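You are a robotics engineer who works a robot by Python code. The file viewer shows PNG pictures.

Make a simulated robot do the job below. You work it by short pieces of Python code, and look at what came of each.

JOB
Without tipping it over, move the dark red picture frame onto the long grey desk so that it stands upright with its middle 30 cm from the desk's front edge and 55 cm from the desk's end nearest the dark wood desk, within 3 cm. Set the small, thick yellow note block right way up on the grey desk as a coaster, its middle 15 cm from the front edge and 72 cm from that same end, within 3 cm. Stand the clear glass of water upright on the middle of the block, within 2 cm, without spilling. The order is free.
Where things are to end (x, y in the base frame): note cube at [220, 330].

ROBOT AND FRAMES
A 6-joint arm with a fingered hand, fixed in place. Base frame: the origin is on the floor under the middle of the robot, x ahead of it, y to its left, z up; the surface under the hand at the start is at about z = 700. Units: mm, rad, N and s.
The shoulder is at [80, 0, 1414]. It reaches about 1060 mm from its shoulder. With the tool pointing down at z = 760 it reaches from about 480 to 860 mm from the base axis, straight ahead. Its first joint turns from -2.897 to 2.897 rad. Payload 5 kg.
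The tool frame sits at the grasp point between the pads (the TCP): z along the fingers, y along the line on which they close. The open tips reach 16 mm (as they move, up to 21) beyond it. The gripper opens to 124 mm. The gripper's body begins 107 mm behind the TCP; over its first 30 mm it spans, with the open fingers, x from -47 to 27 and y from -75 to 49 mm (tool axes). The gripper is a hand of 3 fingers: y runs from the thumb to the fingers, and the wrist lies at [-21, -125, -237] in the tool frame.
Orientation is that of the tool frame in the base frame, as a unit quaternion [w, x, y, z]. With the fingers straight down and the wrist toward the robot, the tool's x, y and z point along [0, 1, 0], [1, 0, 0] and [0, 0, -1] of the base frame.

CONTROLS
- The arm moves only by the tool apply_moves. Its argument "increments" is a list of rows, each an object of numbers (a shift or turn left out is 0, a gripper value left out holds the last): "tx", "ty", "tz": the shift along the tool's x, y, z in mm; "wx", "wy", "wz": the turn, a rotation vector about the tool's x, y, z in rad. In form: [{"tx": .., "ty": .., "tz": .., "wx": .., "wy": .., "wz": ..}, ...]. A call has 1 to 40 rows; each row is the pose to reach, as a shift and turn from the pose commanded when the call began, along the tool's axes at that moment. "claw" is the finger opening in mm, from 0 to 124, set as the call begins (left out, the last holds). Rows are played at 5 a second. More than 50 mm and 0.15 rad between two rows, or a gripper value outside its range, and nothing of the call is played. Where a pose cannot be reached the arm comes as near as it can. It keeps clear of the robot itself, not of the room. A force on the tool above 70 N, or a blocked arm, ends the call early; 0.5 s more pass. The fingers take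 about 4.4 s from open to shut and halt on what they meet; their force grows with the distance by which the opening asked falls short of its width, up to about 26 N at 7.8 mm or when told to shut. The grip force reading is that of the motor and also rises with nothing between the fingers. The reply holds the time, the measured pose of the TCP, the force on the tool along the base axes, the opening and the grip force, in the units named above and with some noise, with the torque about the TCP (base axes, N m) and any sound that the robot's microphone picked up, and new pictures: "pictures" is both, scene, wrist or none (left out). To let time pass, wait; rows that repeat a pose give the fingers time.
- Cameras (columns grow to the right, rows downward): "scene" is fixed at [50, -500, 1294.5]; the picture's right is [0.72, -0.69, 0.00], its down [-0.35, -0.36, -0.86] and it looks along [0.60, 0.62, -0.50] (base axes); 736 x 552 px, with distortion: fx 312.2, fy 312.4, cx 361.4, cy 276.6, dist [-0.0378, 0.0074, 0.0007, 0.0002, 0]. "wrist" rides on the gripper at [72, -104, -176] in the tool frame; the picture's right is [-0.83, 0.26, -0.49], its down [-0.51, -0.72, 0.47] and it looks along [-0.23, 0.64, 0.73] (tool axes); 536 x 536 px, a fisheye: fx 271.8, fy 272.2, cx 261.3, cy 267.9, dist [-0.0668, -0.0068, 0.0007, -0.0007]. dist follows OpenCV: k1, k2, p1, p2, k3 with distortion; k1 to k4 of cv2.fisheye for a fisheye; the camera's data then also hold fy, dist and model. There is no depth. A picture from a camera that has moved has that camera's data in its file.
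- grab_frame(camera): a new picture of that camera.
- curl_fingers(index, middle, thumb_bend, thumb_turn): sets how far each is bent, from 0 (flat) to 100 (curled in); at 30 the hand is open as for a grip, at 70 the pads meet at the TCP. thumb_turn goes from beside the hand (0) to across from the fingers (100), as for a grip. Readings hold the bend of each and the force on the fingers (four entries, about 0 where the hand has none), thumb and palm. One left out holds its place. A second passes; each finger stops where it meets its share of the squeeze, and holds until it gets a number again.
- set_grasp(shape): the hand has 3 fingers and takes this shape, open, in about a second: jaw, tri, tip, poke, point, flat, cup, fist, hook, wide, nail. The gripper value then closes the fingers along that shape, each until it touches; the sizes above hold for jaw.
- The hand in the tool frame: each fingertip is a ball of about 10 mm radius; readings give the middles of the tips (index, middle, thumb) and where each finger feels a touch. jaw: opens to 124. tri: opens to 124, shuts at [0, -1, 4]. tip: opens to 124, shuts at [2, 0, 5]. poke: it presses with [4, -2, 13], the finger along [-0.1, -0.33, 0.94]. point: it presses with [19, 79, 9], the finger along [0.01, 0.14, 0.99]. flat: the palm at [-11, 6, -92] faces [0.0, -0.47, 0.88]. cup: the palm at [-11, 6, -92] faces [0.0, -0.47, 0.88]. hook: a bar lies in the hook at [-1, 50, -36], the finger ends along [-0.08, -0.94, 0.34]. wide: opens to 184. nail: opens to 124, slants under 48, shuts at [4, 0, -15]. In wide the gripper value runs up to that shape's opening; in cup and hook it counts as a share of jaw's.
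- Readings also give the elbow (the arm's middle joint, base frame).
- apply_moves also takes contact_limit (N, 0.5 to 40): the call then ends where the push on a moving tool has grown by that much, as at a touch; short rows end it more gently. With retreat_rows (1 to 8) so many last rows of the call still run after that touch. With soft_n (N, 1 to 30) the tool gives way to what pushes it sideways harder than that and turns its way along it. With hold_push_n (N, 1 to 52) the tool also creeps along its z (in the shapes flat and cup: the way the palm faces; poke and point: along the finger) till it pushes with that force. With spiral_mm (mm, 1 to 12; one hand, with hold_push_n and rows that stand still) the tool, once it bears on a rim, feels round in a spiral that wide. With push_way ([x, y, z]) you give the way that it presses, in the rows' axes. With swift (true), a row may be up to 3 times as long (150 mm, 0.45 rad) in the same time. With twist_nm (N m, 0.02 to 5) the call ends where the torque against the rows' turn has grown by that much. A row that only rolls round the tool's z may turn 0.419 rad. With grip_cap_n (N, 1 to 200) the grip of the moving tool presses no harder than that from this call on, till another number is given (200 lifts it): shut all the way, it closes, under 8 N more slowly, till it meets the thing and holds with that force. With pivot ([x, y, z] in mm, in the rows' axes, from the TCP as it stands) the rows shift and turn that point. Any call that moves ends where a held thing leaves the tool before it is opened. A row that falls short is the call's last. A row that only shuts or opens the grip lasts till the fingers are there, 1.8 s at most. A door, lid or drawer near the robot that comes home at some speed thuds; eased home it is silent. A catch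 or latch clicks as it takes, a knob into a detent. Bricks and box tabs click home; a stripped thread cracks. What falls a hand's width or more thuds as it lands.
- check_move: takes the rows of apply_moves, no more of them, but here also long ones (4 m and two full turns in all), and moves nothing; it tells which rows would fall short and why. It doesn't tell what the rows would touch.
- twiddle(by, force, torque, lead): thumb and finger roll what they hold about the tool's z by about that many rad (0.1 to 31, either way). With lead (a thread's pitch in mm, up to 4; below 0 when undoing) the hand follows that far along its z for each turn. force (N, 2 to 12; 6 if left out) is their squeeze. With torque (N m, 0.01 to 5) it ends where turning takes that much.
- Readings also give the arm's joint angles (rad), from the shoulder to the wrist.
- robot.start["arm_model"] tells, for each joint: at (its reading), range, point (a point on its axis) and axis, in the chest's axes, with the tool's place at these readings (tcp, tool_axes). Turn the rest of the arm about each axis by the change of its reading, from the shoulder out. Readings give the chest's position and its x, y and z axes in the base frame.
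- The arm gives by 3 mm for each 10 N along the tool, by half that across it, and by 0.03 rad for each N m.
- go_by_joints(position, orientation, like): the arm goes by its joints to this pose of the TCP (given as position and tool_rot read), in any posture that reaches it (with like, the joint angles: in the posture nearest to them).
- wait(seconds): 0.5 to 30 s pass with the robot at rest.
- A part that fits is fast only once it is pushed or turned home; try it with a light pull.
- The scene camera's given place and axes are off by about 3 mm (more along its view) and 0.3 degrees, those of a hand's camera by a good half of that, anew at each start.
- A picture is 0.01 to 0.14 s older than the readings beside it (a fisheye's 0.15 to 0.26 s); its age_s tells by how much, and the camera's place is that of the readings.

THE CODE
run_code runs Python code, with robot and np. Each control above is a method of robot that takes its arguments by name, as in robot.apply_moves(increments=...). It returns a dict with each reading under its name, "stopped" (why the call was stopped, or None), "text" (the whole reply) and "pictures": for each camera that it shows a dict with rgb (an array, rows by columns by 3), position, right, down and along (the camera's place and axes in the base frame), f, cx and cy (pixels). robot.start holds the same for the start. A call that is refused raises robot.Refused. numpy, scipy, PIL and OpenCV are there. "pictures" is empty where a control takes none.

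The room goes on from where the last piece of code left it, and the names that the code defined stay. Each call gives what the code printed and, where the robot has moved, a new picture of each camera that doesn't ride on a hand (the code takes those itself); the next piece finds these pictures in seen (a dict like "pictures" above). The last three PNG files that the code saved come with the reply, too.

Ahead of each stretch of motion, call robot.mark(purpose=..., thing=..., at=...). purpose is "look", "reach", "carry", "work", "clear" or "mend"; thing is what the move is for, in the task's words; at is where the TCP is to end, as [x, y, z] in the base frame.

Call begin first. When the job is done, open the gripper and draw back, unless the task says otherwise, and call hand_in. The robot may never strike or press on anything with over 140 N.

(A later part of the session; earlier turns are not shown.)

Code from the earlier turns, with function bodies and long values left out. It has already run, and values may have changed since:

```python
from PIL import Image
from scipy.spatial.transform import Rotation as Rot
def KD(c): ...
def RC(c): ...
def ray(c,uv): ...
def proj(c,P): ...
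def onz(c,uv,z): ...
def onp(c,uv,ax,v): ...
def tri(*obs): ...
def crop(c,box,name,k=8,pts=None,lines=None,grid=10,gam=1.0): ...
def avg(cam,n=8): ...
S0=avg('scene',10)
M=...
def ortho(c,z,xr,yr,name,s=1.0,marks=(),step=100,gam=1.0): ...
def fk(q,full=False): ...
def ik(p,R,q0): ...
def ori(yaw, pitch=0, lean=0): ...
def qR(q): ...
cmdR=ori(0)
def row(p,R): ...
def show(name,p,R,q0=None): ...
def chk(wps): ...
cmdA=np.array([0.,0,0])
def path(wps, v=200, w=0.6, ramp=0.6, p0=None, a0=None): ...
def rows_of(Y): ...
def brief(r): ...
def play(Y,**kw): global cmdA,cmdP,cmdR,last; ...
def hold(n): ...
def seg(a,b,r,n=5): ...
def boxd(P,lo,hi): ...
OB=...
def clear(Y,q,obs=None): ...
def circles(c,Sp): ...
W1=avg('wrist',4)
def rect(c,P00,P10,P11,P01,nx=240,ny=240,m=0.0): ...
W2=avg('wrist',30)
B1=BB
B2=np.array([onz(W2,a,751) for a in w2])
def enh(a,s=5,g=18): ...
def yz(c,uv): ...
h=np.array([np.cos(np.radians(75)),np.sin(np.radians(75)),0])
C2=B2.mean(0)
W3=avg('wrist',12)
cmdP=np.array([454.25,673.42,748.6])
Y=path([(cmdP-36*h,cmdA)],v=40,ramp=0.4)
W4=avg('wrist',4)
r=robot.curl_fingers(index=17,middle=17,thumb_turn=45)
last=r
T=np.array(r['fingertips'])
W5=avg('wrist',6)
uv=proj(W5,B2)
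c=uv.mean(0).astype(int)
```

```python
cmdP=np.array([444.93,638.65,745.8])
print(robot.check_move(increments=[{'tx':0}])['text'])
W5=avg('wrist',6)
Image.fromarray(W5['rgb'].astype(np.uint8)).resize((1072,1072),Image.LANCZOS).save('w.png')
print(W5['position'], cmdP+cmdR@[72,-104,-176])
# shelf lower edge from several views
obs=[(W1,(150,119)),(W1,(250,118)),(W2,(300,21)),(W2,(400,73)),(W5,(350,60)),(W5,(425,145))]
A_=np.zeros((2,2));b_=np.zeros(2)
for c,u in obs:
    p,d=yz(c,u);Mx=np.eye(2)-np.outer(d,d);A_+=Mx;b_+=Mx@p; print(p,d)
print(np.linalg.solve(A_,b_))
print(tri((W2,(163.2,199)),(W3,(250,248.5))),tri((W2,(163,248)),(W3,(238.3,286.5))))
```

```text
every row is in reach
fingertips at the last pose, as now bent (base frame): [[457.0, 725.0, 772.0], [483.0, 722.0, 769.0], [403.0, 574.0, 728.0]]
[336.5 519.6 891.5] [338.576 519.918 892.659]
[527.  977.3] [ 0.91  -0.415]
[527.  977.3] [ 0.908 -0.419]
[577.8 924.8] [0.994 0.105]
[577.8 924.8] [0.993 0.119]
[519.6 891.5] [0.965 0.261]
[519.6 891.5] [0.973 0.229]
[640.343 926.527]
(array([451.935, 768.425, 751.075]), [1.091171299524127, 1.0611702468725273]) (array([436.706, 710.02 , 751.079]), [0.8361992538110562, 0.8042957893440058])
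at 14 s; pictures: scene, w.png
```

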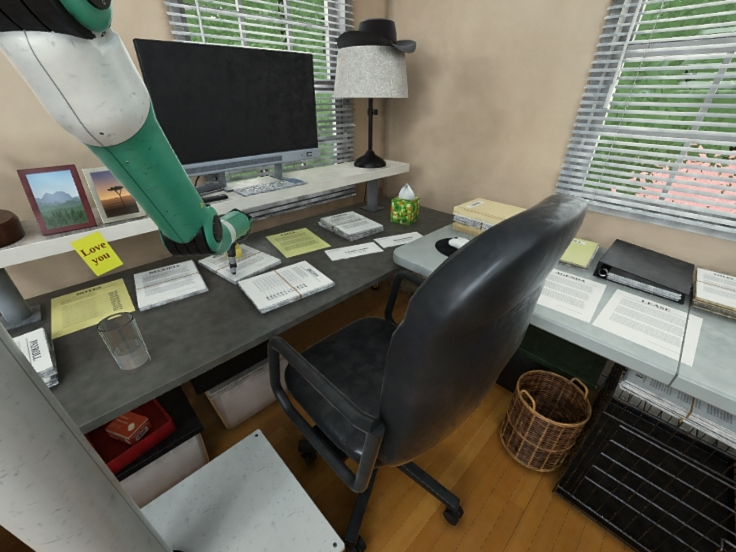

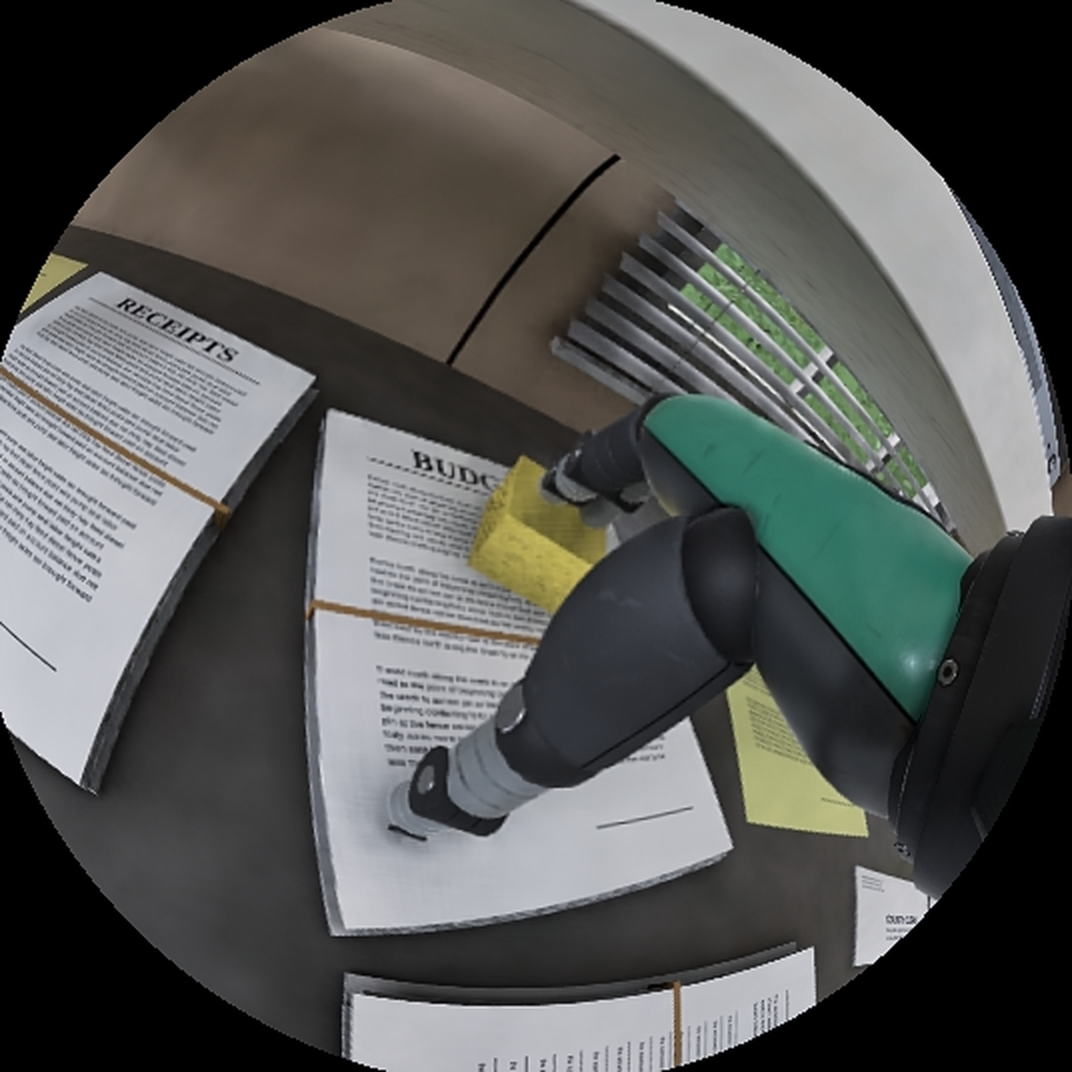

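```python
OB['shelf']=([-400,637,927],[1515,900,970])
TT=np.array(last['fingertips']); lat=np.array([-h[1],h[0],0]); SH=np.array([80,0,1413.8])
def hookpose(A,zt=749,back=42.5,l=7):
    R=ori(*A); return C2*[1,1,0]+[0,0,zt]+h*back+lat*l-R@TT[:2].mean(0)
for A in [(75,13.5,0),(70,13.5,-4),(68,10,-5),(70,6,-4),(66,6,0),(70,15,-6)]:
    p=hookpose(A);R=ori(*A);T=TT@R.T+p
    print(A,p.round(),'wrist d %.0f'%np.linalg.norm(p+R@[-21,-125,-237]-SH),'back',((T[:2]-C2)@h).round(1),'lat',((T[:2]-C2)@lat).round(),'z',T[:,2].round())
    print('   ',clear(np.array([np.r_[p+[0,0,18],A],np.r_[p,A]]),np.array(last['joint angles']),['shelf']),robot.check_move(increments=[row(p+[0,0,18],R),row(p,R)])['text'].split('\n')[0])
```

```text
(75, 13.5, 0) [453. 689. 724.] wrist d 788 back [40.4 44.6] lat [20. -6.] z [751. 747. 706.]
2 rows; clearance {'shelf': 26} joint margin 0.17 ikerr 1.3
    [-0.975  0.808  0.     0.202  1.032 -0.298 -1.229] every row is in reach
(70, 13.5, -4) [446. 691. 724.] wrist d 779 back [41.8 43.2] lat [20. -6.] z [750. 748. 704.]
2 rows; clearance {'shelf': 22} joint margin 0.45 ikerr 0.0
    [-1.036  0.666  0.     0.487  0.315 -0.286 -0.463] every row is in reach
(68, 10, -5) [442. 691. 730.] wrist d 777 back [42.4 42.6] lat [20. -6.] z [750. 748. 714.]
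2 rows; clearance {'shelf': 7} joint margin 0.50 ikerr 0.0
    [-1.061  0.669  0.     0.531  0.063 -0.377 -0.197] every row is in reach
(70, 6, -4) [445. 689. 736.] wrist d 779 back [41.9 43.1] lat [20. -6.] z [750. 748. 726.]
2 rows; clearance {'shelf': -4} joint margin 0.45 ikerr 0.0
    [-1.044  0.719  0.     0.488  0.149 -0.461 -0.306] every row is in reach
(66, 6, 0) [439. 691. 736.] wrist d 779 back [42.7 42.3] lat [20. -6.] z [751. 747. 727.]
2 rows; clearance {'shelf': -3} joint margin 0.46 ikerr 0.0
    [-1.044  0.716  0.     0.491  0.164 -0.465 -0.226] every row is in reach
(70, 15, -6) [446. 692. 722.] wrist d 779 back [41.9 43.1] lat [20. -6.] z [749. 749. 699.]
2 rows; clearance {'shelf': 26} joint margin 0.46 ikerr 0.0
    [-1.048  0.653  0.     0.491  0.229 -0.238 -0.393] every row is in reach
at 14 s; pictures: scene
```

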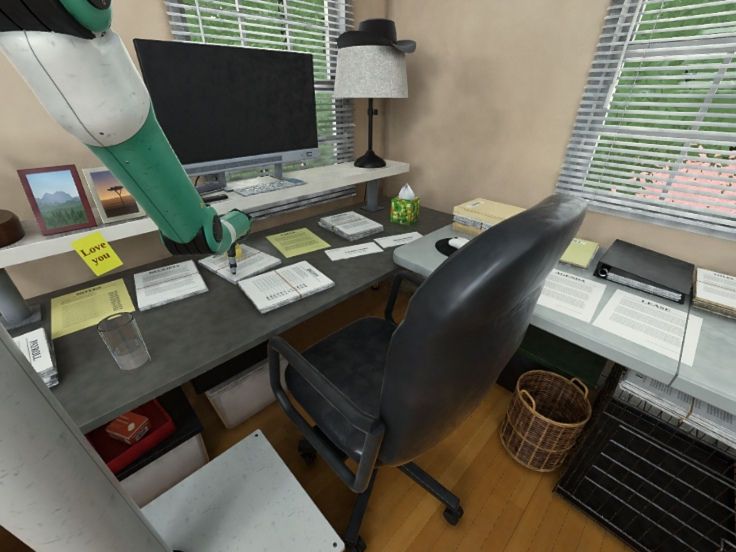

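```python
r=robot.curl_fingers(thumb_turn=30,thumb_bend=10); last=r; brief(r); print(r['text'])
T=np.array(r['fingertips']); print(T@qR(r['tool_rot']).T+r['position'], np.linalg.norm(T-[-21,-125,-237],axis=1))
```

```text
{'stopped': None, 'time': 15.1, 'position': [445.5, 637.9, 745.9], 'wrist_force': [0.2, 0.7, -0.1], 'torque': [0.0, 0.03, 0.02], 'finger_gap': 175.8, 'gripper_force': 0.1, 'finger forces': [0.1, 0.0, 0.0, 0.0, 0.1, 0.0], 'fingertips': [[11.7, 94.8, -8.6], [-14.5, 100.4, -1.9], [43.8, -92.5, -12.0]], 'joint angles': [-0.937, 0.463, 0.0, 0.909, 0.527, -0.59, -0.698]}
{'mean force': [0.18, 0.08, -0.06]}
cmd [444.93 638.65 745.8 ] [75.  13.5  0. ] rot err deg [-0.078 -0.087  0.18 ]
time: 15.1
position: [445.5, 637.9, 745.9]
tool_rot: [0.016, 0.128, 0.985, 0.116]
wrist_force: [0.2, 0.7, -0.1]
mean force: [0.18, 0.08, -0.06]
torque: [0.0, 0.03, 0.02]
finger_gap: 175.8
gripper_force: 0.1
shape: fingers
bend: [17.0, 17.0, 11.0, 76.0]
finger forces: [0.1, 0.0, 0.0, 0.0, 0.1, 0.0]
fingertips: [[11.7, 94.8, -8.6], [-14.5, 100.4, -1.9], [43.8, -92.5, -12.0]]
joint angles: [-0.937, 0.463, 0.0, 0.909, 0.527, -0.59, -0.698]
elbow: [211.3, 181.2, 1061.1]
chest position: [-1.0, 0.6, 1412.8]
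chest axes: [[1.0, 0.0, 0.0], [0.0, 1.0, -0.0001], [0.0, 0.0001, 1.0]]
[[457.208 728.107 776.288]
 [484.337 728.175 771.122]
 [379.449 559.43  735.981]] [318.666 325.76  236.39 ]
at 15 s; pictures: scene
```

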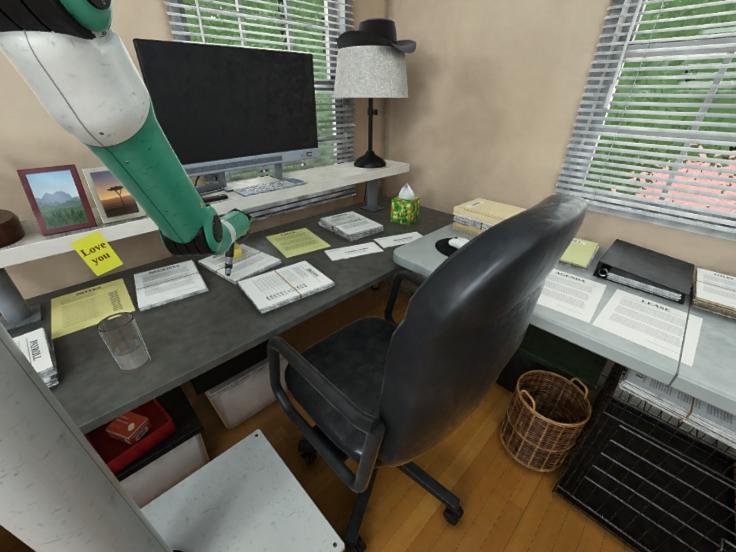

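```python
TT=np.array(last['fingertips'])
A=(68,13.5,-4); p=hookpose(A,747,44,6); R=ori(*A); T=TT@R.T+p
print(A,p.round(),'wrist d %.0f'%np.linalg.norm(p+R@[-21,-125,-237]-SH),'back',((T[:2]-C2)@h).round(1),'lat',((T[:2]-C2)@lat).round(),'z',T[:,2].round())
Y=path([(p+[0,0,22],A)],v=45,ramp=0.5)
clear(Y,np.array(last['joint angles']))
r=play(Y)
TT=np.array(r['fingertips']); T=TT@qR(r['tool_rot']).T+r['position']; print(r['bend'],T,'back',((T[:2]-C2)@h).round(1))
W6=avg('wrist',4)
Image.fromarray(W6['rgb'].astype(np.uint8)).resize((1072,1072),Image.LANCZOS).save('w.png')
```

```text
(68, 13.5, -4) [443. 689. 719.] wrist d 779 back [42.4 45.6] lat [20. -8.] z [749. 745. 706.]
9 rows; clearance {'shelf': 24, 'monitor': 163, 'glass': 233, 'chair': 230, 'love': 178, 'frame2': 130, 'cup': 99} joint margin 0.65 ikerr 0.0
{'stopped': None, 'time': 17.4, 'position': [442.0, 689.2, 742.0], 'wrist_force': [0.2, 1.1, -0.5], 'torque': [-0.06, 0.02, 0.0], 'finger_gap': 178.5, 'gripper_force': 0.2, 'finger forces': [0.1, 0.0, 0.0, 0.1, 0.0, 0.0], 'fingertips': [[11.7, 94.8, -8.6], [-14.5, 100.4, -1.9], [60.9, -92.7, -18.7]], 'joint angles': [-1.049, 0.585, 0.0, 0.691, 0.131, -0.398, -0.255]}
{"joints allow a turn about the tool's z of": [0.0, 0.0]}
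cmd [442.546 688.614 741.028] [68.  13.5 -4. ] rot err deg [-0.106 -0.062  0.157]
[17.0, 17.0, 14.0, 70.0] [[464.201 777.701 771.539]
 [491.346 773.903 768.161]
 [349.618 625.486 734.386]] back [42.8 46.2]
at 17 s; pictures: scene, w.png
```

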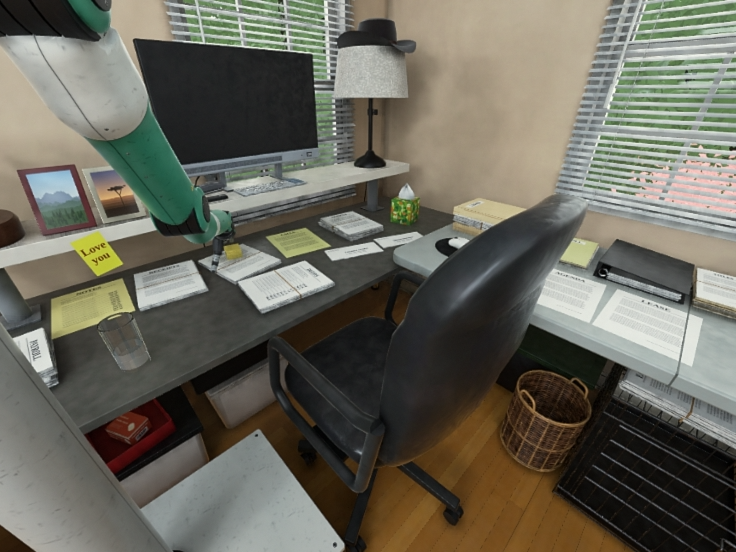

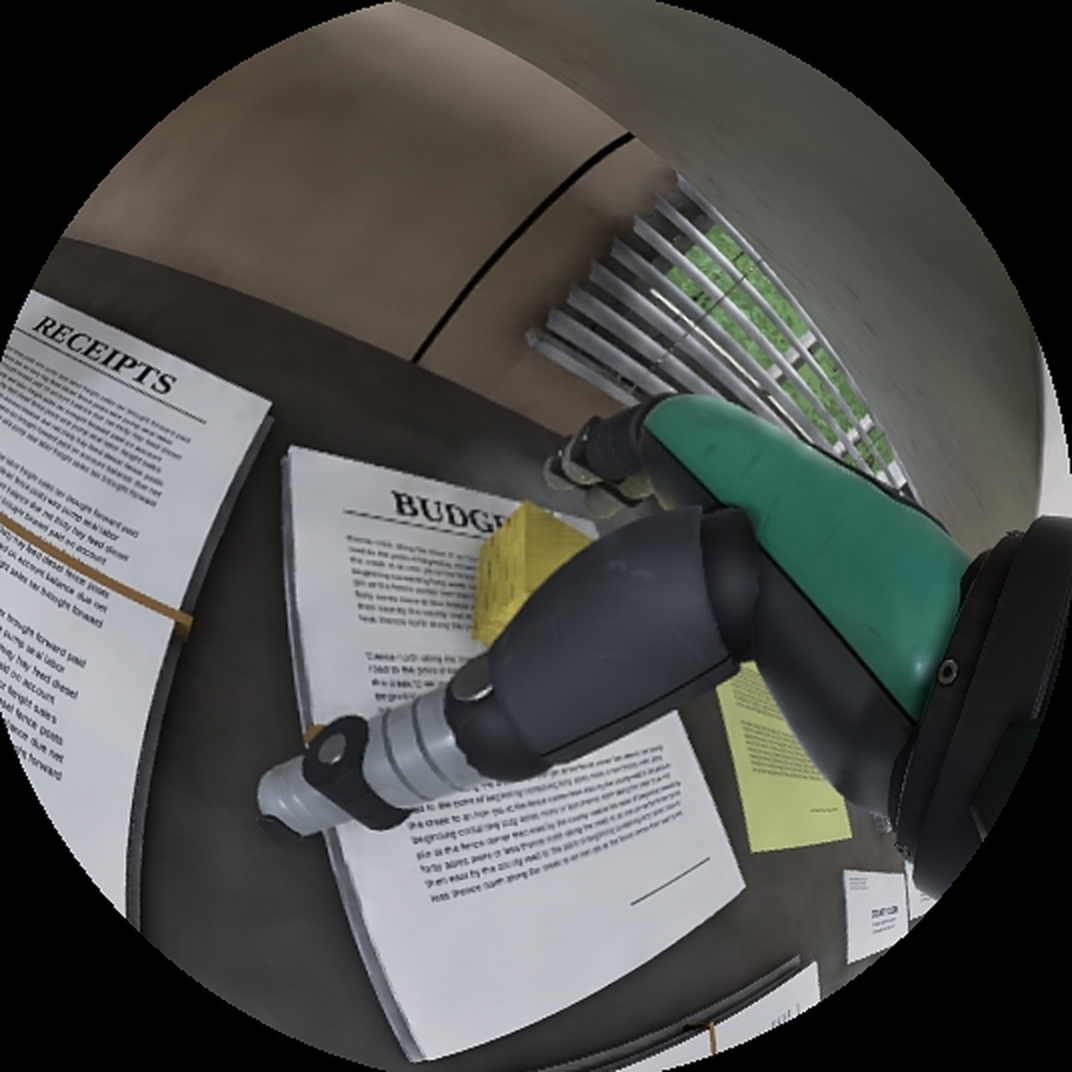

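```python
A=(67,10,-2.5); p=hookpose(A,747,44.5,5); R=ori(*A); T=TT@R.T+p
print(A,p.round(),'wrist d %.0f'%np.linalg.norm(p+R@[-21,-125,-237]-SH),'back',((T[:2]-C2)@h).round(1),'lat',((T[:2]-C2)@lat).round(),'z',T[:,2].round(),T[2])
Y=path([(p,A)],v=30,w=0.2,ramp=0.4)
q=clear(Y,np.array(last['joint angles'])); print(q, robot.check_move(increments=rows_of(Y))['text'])
A2=(67,7,-2.5); p2=hookpose(A2,745,44.5-118,5)
Y2=path([(p2,A2)],v=55,ramp=0.5,p0=p,a0=A); print(clear(Y2,q), TT@ori(*A2).T+p2)
```

```text
(67, 10, -2.5) [441. 688. 725.] wrist d 778 back [43.1 45.9] lat [19. -9.] z [749. 745. 725.] [347.894 625.615 724.512]
5 rows; clearance {'shelf': 24, 'monitor': 164, 'glass': 241, 'chair': 256, 'love': 178, 'frame2': 130, 'cup': 98} joint margin 0.47 ikerr 0.0
[-1.047  0.673  0.     0.509  0.153 -0.366 -0.252] every row is in reach
fingertips at the last pose, as now bent (base frame): [[466.0, 778.0, 749.0], [494.0, 772.0, 745.0], [348.0, 626.0, 726.0]]
14 rows; clearance {'shelf': 26, 'monitor': 172, 'glass': 193, 'chair': 222, 'love': 177, 'frame2': 132, 'cup': 98} joint margin 0.49 ikerr 0.0
[-0.99   0.272  0.     1.199  0.137 -0.712 -0.26 ] [[435.741 663.612 747.413]
 [462.54  659.01  742.587]
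 [316.995 510.791 732.448]]
at 17 s; pictures: scene
```

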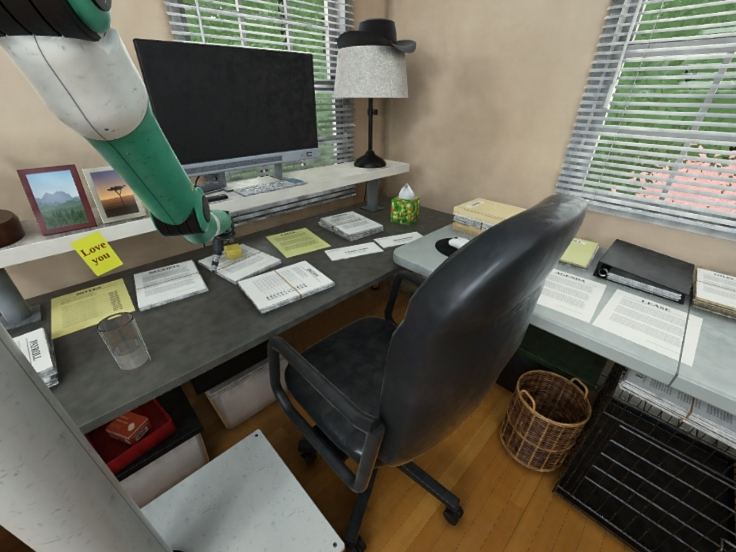

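```python
r=play(Y,contact_limit=5)
if not r['stopped']:
    p2=hookpose(A2,745,44.5-110,5)
    Y2=path([(p2,A2)],v=45,ramp=0.4)
    r=play(Y2,contact_limit=6)
W7=avg('wrist',6); S7=avg('scene',4)
Image.fromarray(W7['rgb'].astype(np.uint8)).resize((1072,1072),Image.LANCZOS).save('w.png')
crop(S7,(180,200,300,310),'b.png',8,gam=0.7)
```

```text
{'stopped': None, 'time': 18.9, 'position': [441.8, 688.4, 725.4], 'wrist_force': [-0.4, 0.6, -0.3], 'torque': [0.02, 0.01, 0.03], 'finger_gap': 178.9, 'gripper_force': 0.8, 'finger forces': [0.8, 0.1, 0.1, 0.1, 0.0, 0.1], 'fingertips': [[10.3, 94.1, -7.5], [-14.5, 100.4, -1.9], [69.9, -90.3, -22.8]], 'joint angles': [-1.045, 0.667, 0.0, 0.522, 0.164, -0.367, -0.262]}
{'touch': [[11.3, 82.2, -11.6], None, None], "joints allow a turn about the tool's z of": [0.0, 0.0]}
cmd [441.408 688.119 724.826] [67.  10.  -2.5] rot err deg [0.371 0.112 0.063]
{'stopped': None, 'time': 24.1, 'position': [412.1, 580.7, 728.1], 'wrist_force': [-0.3, 0.1, -0.6], 'torque': [0.0, -0.05, 0.04], 'finger_gap': 189.8, 'gripper_force': 0.1, 'finger forces': [0.0, 0.0, 0.0, 0.1, 0.0, 0.0], 'fingertips': [[11.8, 94.3, -8.4], [-15.3, 99.9, -3.1], [113.8, -75.1, -61.1]], 'joint angles': [-0.995, 0.291, 0.0, 1.176, 0.14, -0.705, -0.262]}
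{"joints allow a turn about the tool's z of": [1.745, -1.222]}
cmd [412.536 580.919 727.839] [67.   7.  -2.5] rot err deg [ 0.037 -0.08   0.261]
at 24 s; pictures: scene, w.png, b.png
```

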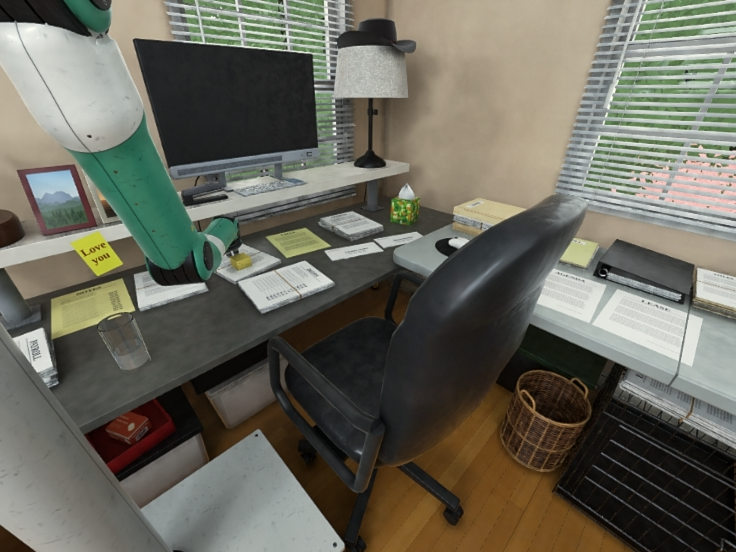

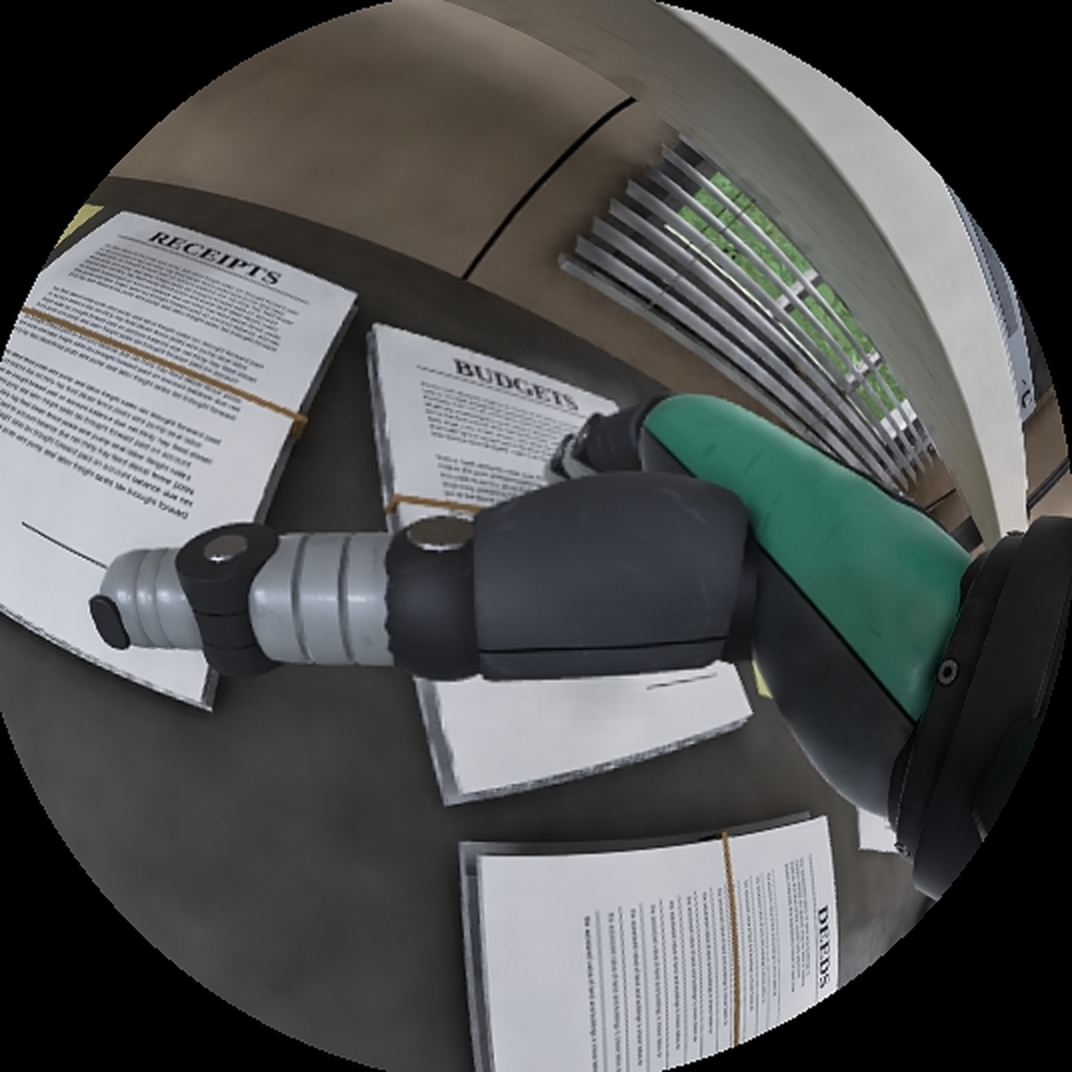

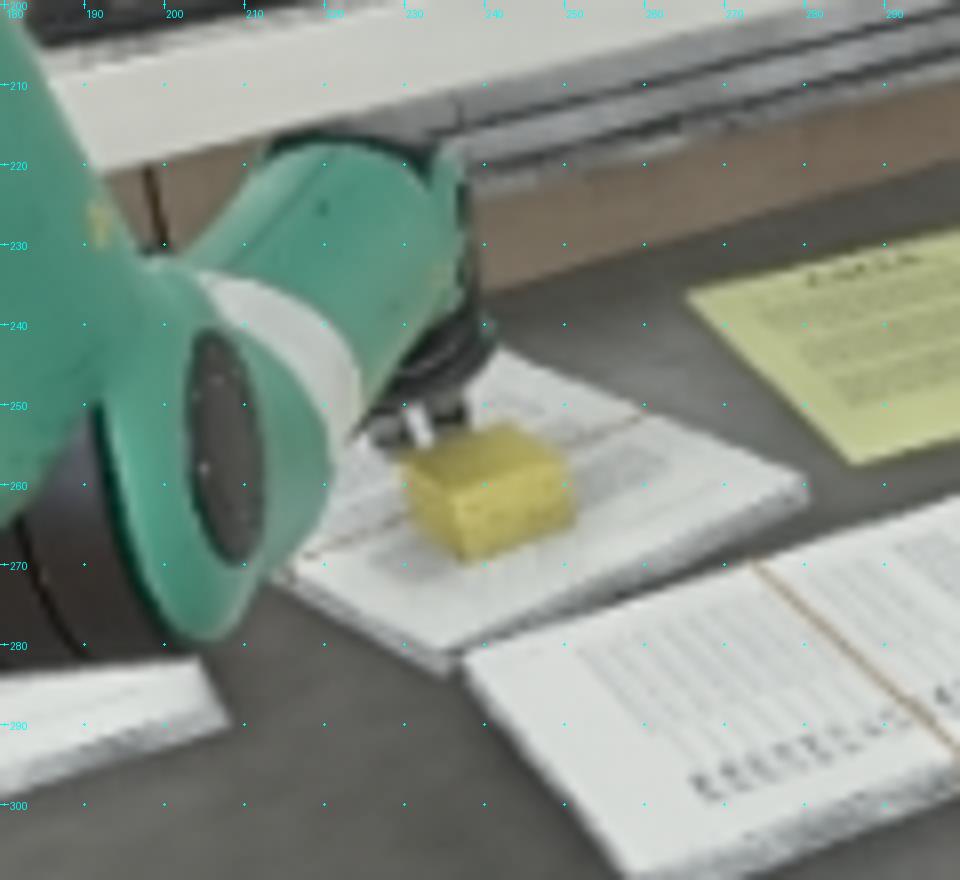

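```python
old=np.array([onz(S0,M[k][0],751) for k in ['blk_a','blk_b','blk_c','blk_d']]); off=B1.mean(0)-old.mean(0); print(off)
B3=np.array([onz(S7,u,751) for u in [(235.8,262.3),(250.2,258),(243.3,252.2),(229,256.4)]])+off; print(B3,B3.mean(0))
e=[B3[1]-B3[0],B3[2]-B3[3],B3[3]-B3[0],B3[2]-B3[1]]; print([np.degrees(np.arctan2(v[1],v[0])) for v in e])
def boxlines(c,C,yaw,a=29.7,z0=712,z1=751,o=0):
    Rz=Rot.from_euler('z',yaw,degrees=True).as_matrix(); sq=np.array([[-1,-1,0],[1,-1,0],[1,1,0],[-1,1,0],[-1,-1,0]])*a@Rz.T+[C[0],C[1],0]-o
    return [proj(c,sq+[0,0,z0]),proj(c,sq+[0,0,z1])]+[proj(c,[s+[0,0,z0],s+[0,0,z1]]) for s in sq[:4]]
C3=B3.mean(0)
crop(S7,(215,240,265,280),'b.png',20,gam=0.8,lines=boxlines(S7,C3,94,o=off))
A=(92,2,0)
Y=path([([C3[0],C3[1],745],A)],v=70,w=0.5)
q=clear(Y,np.array(last['joint angles'])); print(q,robot.check_move(increments=rows_of(Y))['text'])
TT=np.array(last['fingertips'])
for y in Y:
    R=ori(*y[3:]); T=TT@R.T+y[:3]; L=(T-C3+[0,0,20])@Rot.from_euler('z',94,degrees=True).as_matrix()
    print(y.round(),(boxd(L,[-30,-30,-20],[30,30,20])-10).round(),T[:,2].round())
```

```text
[-6.904  2.868  0.   ]
[[424.103 585.207 751.   ]
 [480.692 580.582 751.   ]
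 [484.896 648.8   751.   ]
 [426.749 652.473 751.   ]] [454.11  616.766 751.   ]
[np.float64(-4.671824042878879), np.float64(-3.614623046727509), np.float64(87.74754204072659), np.float64(86.4739960106691)]
8 rows; clearance {'shelf': 43, 'monitor': 181, 'glass': 196, 'chair': 224, 'love': 185, 'frame2': 188, 'cup': 152} joint margin 0.64 ikerr 0.0
[-0.881  0.645  0.     0.679  0.579 -0.868 -1.003] every row is in reach
fingertips at the last pose, as now bent (base frame): [[439.0, 710.0, 757.0], [466.0, 717.0, 752.0], [343.0, 535.0, 804.0]]
[413. 582. 728.  67.   7.  -2.] [ 16.   9. 147.] [747. 744. 775.]
[417. 585. 730.  70.   6.  -2.] [ 21.  15. 142.] [748. 745. 778.]
[425. 592. 733.  75.   5.  -2.] [ 29.  25. 133.] [750. 746. 783.]
[433. 599. 736.  80.   4.  -1.] [ 37.  36. 124.] [752. 748. 789.]
[442. 606. 740.  85.   3.  -1.] [ 45.  46. 114.] [754. 749. 795.]
[449. 613. 743.  89.   3.  -0.] [ 51.  54. 105.] [756. 751. 800.]
[453. 616. 745.  92.   2.  -0.] [ 54.  58. 101.] [757. 751. 803.]
[454. 617. 745.  92.   2.   0.] [ 55.  59. 100.] [757. 752. 803.]
at 24 s; pictures: scene, b.png
```

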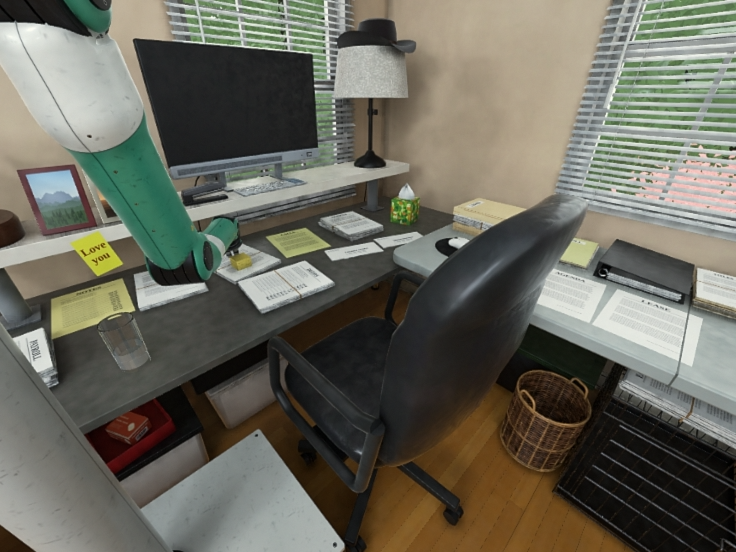

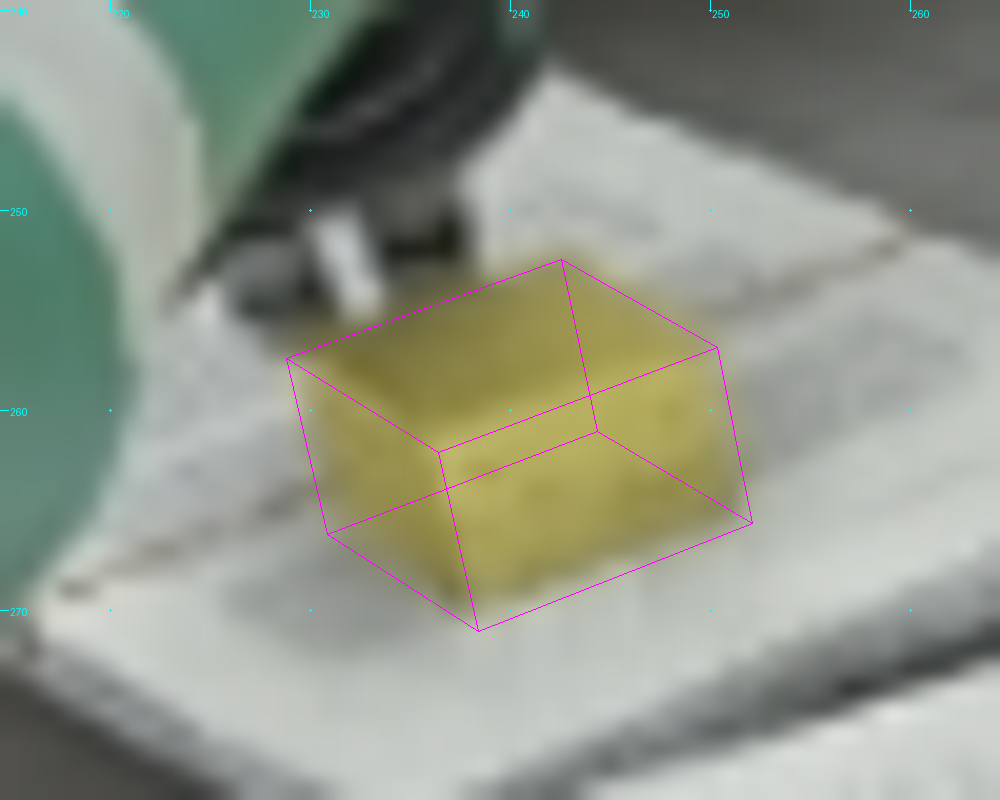

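```python
robot.mark(purpose='reach',thing='yellow note block',at=[455,622,737])
Y=path([([455,622,744],(87,0,0))],v=70,w=0.5)
q=clear(Y,np.array(last['joint angles']))
r=play(Y)
r=robot.set_grasp(shape='jaw'); last=r; brief(r); print(r['bend'])
W8=avg('wrist',10)
Image.fromarray(W8['rgb'].astype(np.uint8)).resize((1072,1072),Image.LANCZOS).save('w.png')
crop(W8,(170,250,320,400),'a.png',7,lines=boxlines(W8,[455,622],87))
```

```text
8 rows; clearance {'shelf': 39, 'monitor': 179, 'glass': 196, 'chair': 224, 'love': 185, 'frame2': 187, 'cup': 150} joint margin 0.64 ikerr 0.0
{'stopped': None, 'time': 26.0, 'position': [454.2, 621.7, 744.7], 'wrist_force': [-0.4, -0.1, 0.3], 'torque': [0.01, -0.01, 0.02], 'finger_gap': 189.8, 'gripper_force': 0.1, 'finger forces': [0.1, 0.0, 0.0, 0.0, 0.1, 0.0], 'fingertips': [[11.8, 94.3, -8.4], [-16.3, 100.1, -2.1], [113.8, -75.1, -61.1]], 'joint angles': [-0.906, 0.651, 0.0, 0.682, 0.476, -0.843, -0.84]}
{"joints allow a turn about the tool's z of": [1.571, -0.175]}
cmd [455. 622. 744.] [87.  0.  0.] rot err deg [-0.226  0.121 -0.208]
{'stopped': None, 'time': 26.9, 'position': [454.0, 621.5, 744.4], 'wrist_force': [-0.4, -0.6, 0.6], 'torque': [-0.01, 0.0, -0.02], 'finger_gap': 118.2, 'gripper_force': 0.0, 'finger forces': [0.0, 0.0, 0.1, 0.1, 0.0, 0.1], 'fingertips': [[9.0, 69.6, 3.9], [-15.3, 71.9, 4.7], [3.3, -72.8, 2.2]], 'joint angles': [-0.906, 0.649, 0.0, 0.684, 0.476, -0.843, -0.84]}
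{}
cmd [455. 622. 744.] [87.  0.  0.] rot err deg [-0.112  0.118 -0.208]
[30.0, 30.0, 33.0, 96.0]
at 27 s; pictures: scene, w.png, a.png
```

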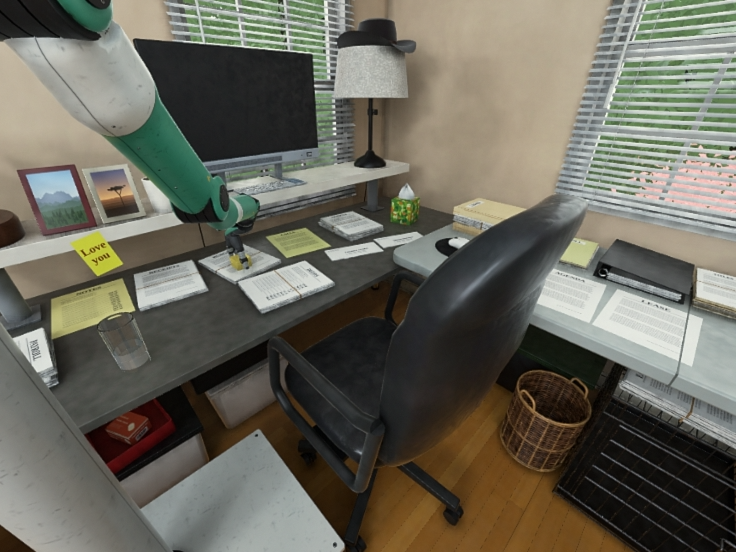

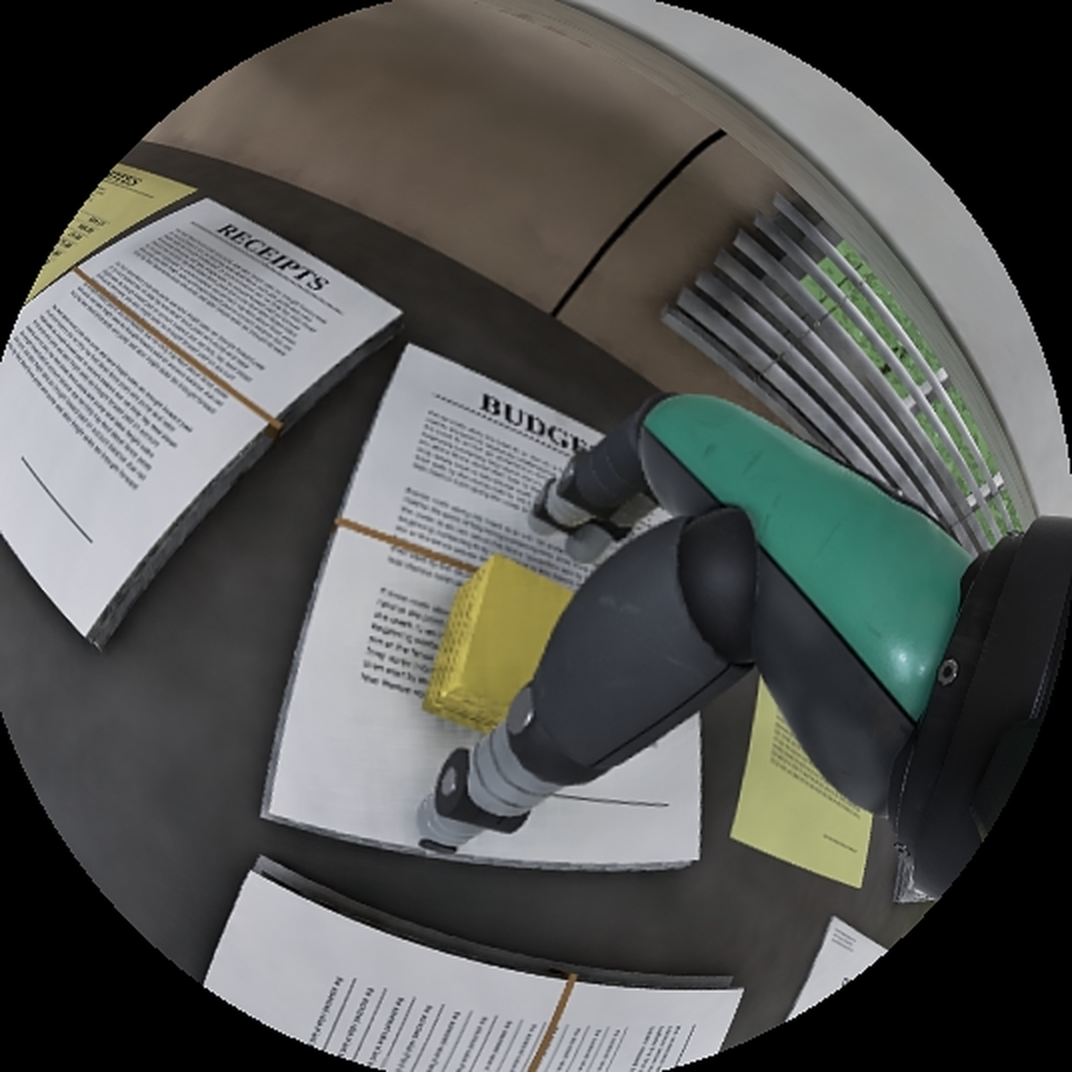

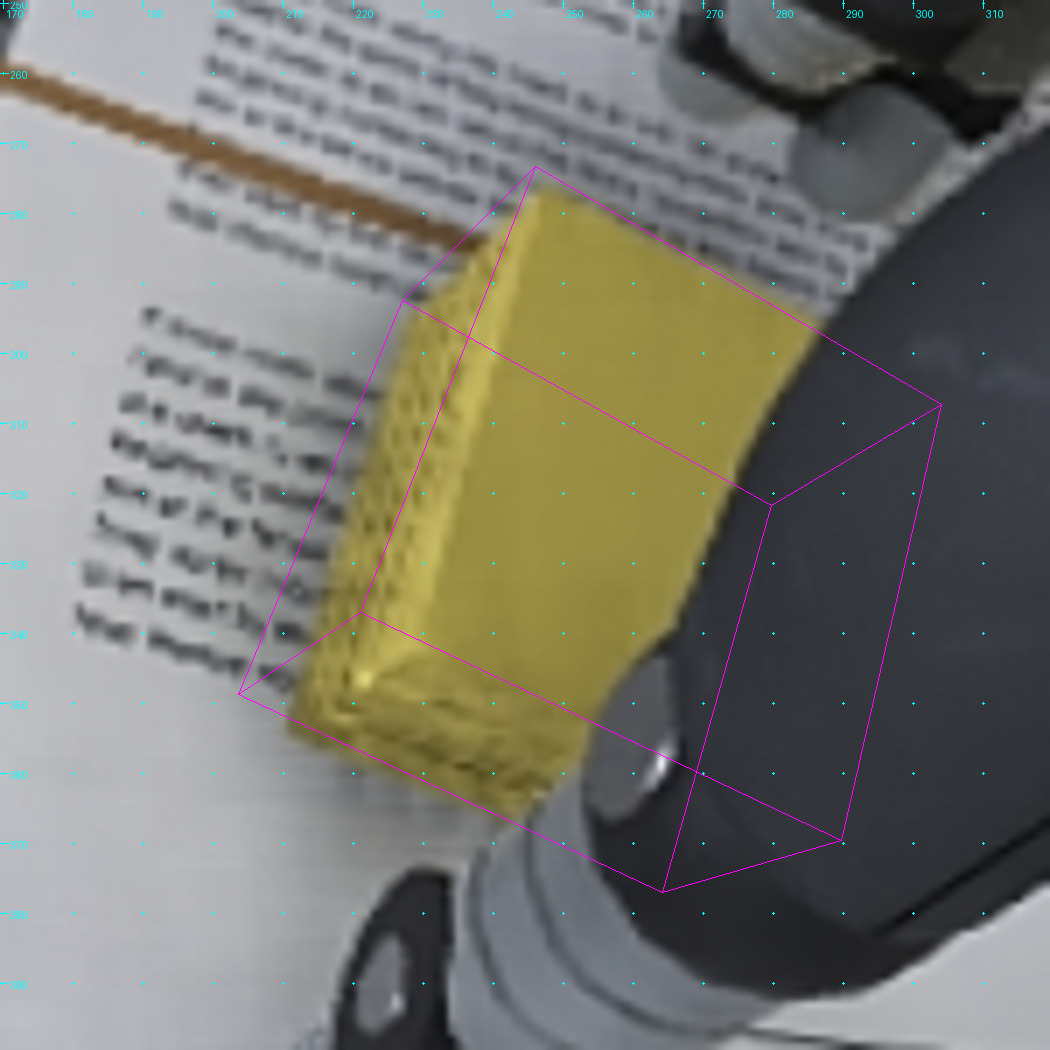

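```python
a=onz(W8,(229.5,341.5),751);b=onz(W8,(246.8,276),751);a2=onz(W8,(210.3,354),712);b2=onz(W8,(229,294),712);c2=onz(W8,(287,295),751)
print(a,b,a2,b2)
d=(b-a)+(b2-a2); d[2]=0; d/=np.linalg.norm(d); yaw=np.degrees(np.arctan2(d[1],d[0])); print(yaw,np.degrees(np.arctan2(*(c2-b)[[1,0]]))+90)
C4=(a+b+a2+b2)/4+29.7*np.array([d[1],-d[0],0]); print(C4)
Y=path([([C4[0]-1,C4[1],737],(yaw,0,0))],v=15,w=0.12,ramp=0.4)
r=play(Y,claw=72)
print(robot.grab_frame(camera='wrist')['pictures']['wrist']['rgb'][320,255])
r=play(hold(2),claw=40,grip_cap_n=10)
W9=avg('wrist',10)
Image.fromarray(W9['rgb'].astype(np.uint8)).resize((1072,1072),Image.LANCZOS).save('w.png')
```

```text
[430.621 593.428 751.   ] [428.197 651.113 751.   ] [430.51  592.048 712.   ] [429.139 652.747 712.   ]
91.83615085462156 93.2799912300717
[459.302 623.286 731.5  ]
{'stopped': None, 'time': 28.6, 'position': [457.8, 624.1, 736.1], 'wrist_force': [-0.2, -0.3, -0.6], 'torque': [-0.01, -0.01, -0.01], 'finger_gap': 71.5, 'gripper_force': 0.0, 'finger forces': [0.0, 0.0, 0.0, 0.0, 0.1, 0.0], 'fingertips': [[8.5, 43.2, 4.9], [-14.8, 43.9, 5.6], [0.0, -46.4, 3.5]], 'joint angles': [-0.89, 0.731, 0.0, 0.51, 0.572, -0.812, -1.018]}
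{"joints allow a turn about the tool's z of": [1.571, 0.0]}
cmd [458.302 623.286 737.   ] [91.836  0.     0.   ] rot err deg [-0.116  0.113 -0.232]
[172 161  77]
{'stopped': None, 'time': 29.9, 'position': [457.8, 624.1, 736.0], 'wrist_force': [-0.7, 0.1, 0.3], 'torque': [-0.03, -0.04, 0.0], 'finger_gap': 53.8, 'gripper_force': 10.3, 'finger forces': [6.2, 3.9, 0.0, 0.1, 9.9, 0.0], 'fingertips': [[9.0, 35.1, 5.0], [-15.3, 35.7, 5.0], [-0.8, -41.0, 3.2]], 'joint angles': [-0.89, 0.731, 0.0, 0.51, 0.572, -0.812, -1.018]}
{'mean force': [0.04, 0.19, 0.22], 'touch': [[9.1, 28.3, 5.2], [-14.9, 27.7, 4.8], [0.6, -31.7, 4.0]], "joints allow a turn about the tool's z of": [1.571, 0.0]}
cmd [458.302 623.286 737.   ] [91.836  0.     0.   ] rot err deg [-0.116  0.113 -0.232]
at 30 s; pictures: scene, w.png
```

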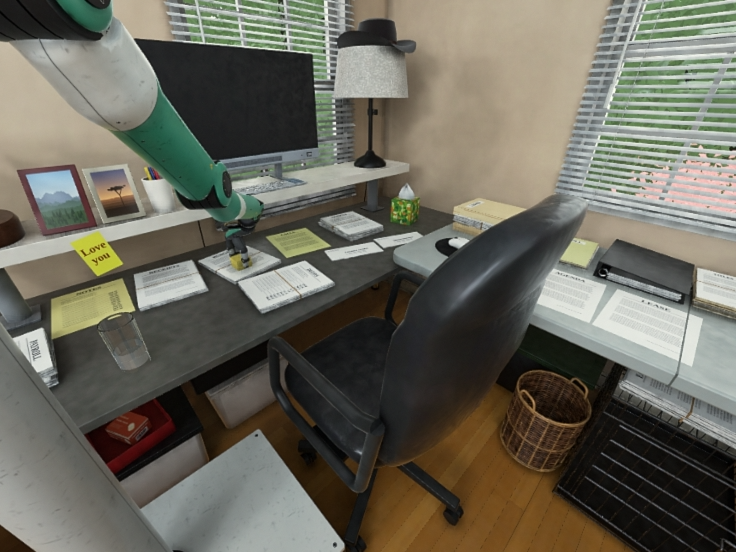

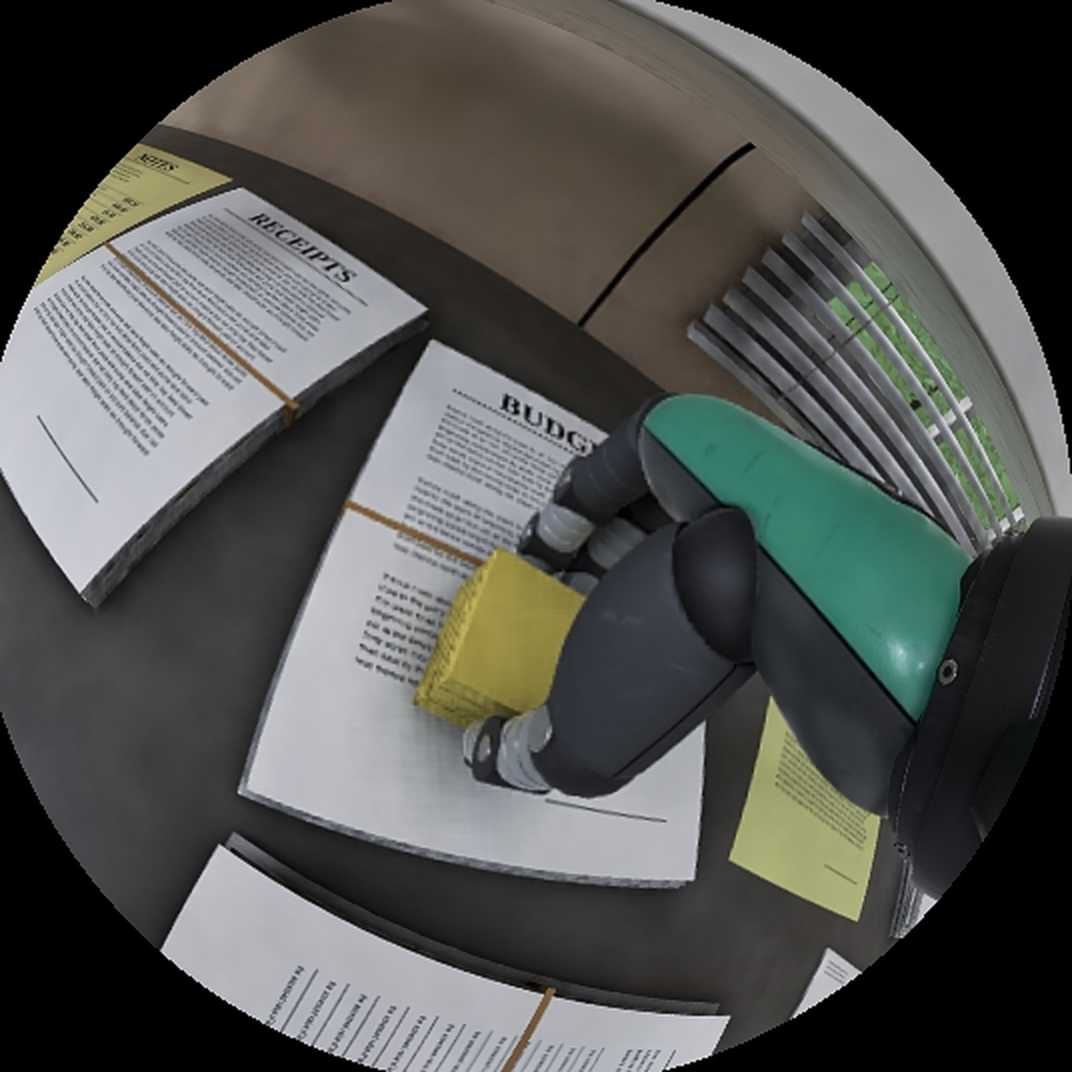

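```python
Y=path([([448,607,765],(93,0,0)),([330,455,790],(112,0,0)),([220,340,755],(135,0,0))],v=170,w=0.6)
q=clear(Y,np.array(last['joint angles'])); t=robot.check_move(increments=rows_of(Y))['text']; print(q,t)
if t.startswith('every'):
    robot.mark(purpose='carry',thing='yellow note block',at=[220,340,724])
    r=play(Y)
    W10=avg('wrist',12); S10=avg('scene',6)
    Image.fromarray(W10['rgb'].astype(np.uint8)).resize((1072,1072),Image.LANCZOS).save('w.png')
    ortho(W10,699,(-800,500),(50,950),'a.png',1.0,marks=[(220,330),(50,480)],gam=0.7)
```

```text
15 rows; clearance {'shelf': 30, 'monitor': 169, 'glass': 76, 'chair': 205, 'love': 170, 'frame2': 181, 'cup': 120} joint margin 0.39 ikerr 0.0
[-0.831 -0.117  0.     1.782  0.646 -1.619 -1.477] every row is in reach
fingertips at the last pose, as now bent (base frame): [[189.0, 358.0, 751.0], [206.0, 375.0, 751.0], [249.0, 311.0, 752.0]]
{'stopped': None, 'time': 33.4, 'position': [220.2, 340.2, 754.6], 'wrist_force': [0.0, 0.2, -1.1], 'torque': [-0.03, -0.01, 0.0], 'finger_gap': 53.3, 'gripper_force': 10.1, 'finger forces': [6.1, 4.0, 0.0, 0.0, 10.1, 0.0], 'fingertips': [[9.0, 35.1, 5.0], [-15.3, 35.7, 5.0], [-0.8, -41.0, 3.2]], 'joint angles': [-0.833, -0.115, 0.0, 1.782, 0.646, -1.62, -1.473]}
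{'touch': [[8.5, 26.3, 5.1], [-14.9, 27.4, 5.1], [0.2, -33.1, 4.5]], "joints allow a turn about the tool's z of": [2.967, -0.698]}
cmd [220. 340. 755.] [135.   0.   0.] rot err deg [-0.15   0.062 -0.184]
at 33 s; pictures: scene, w.png, a.png
```

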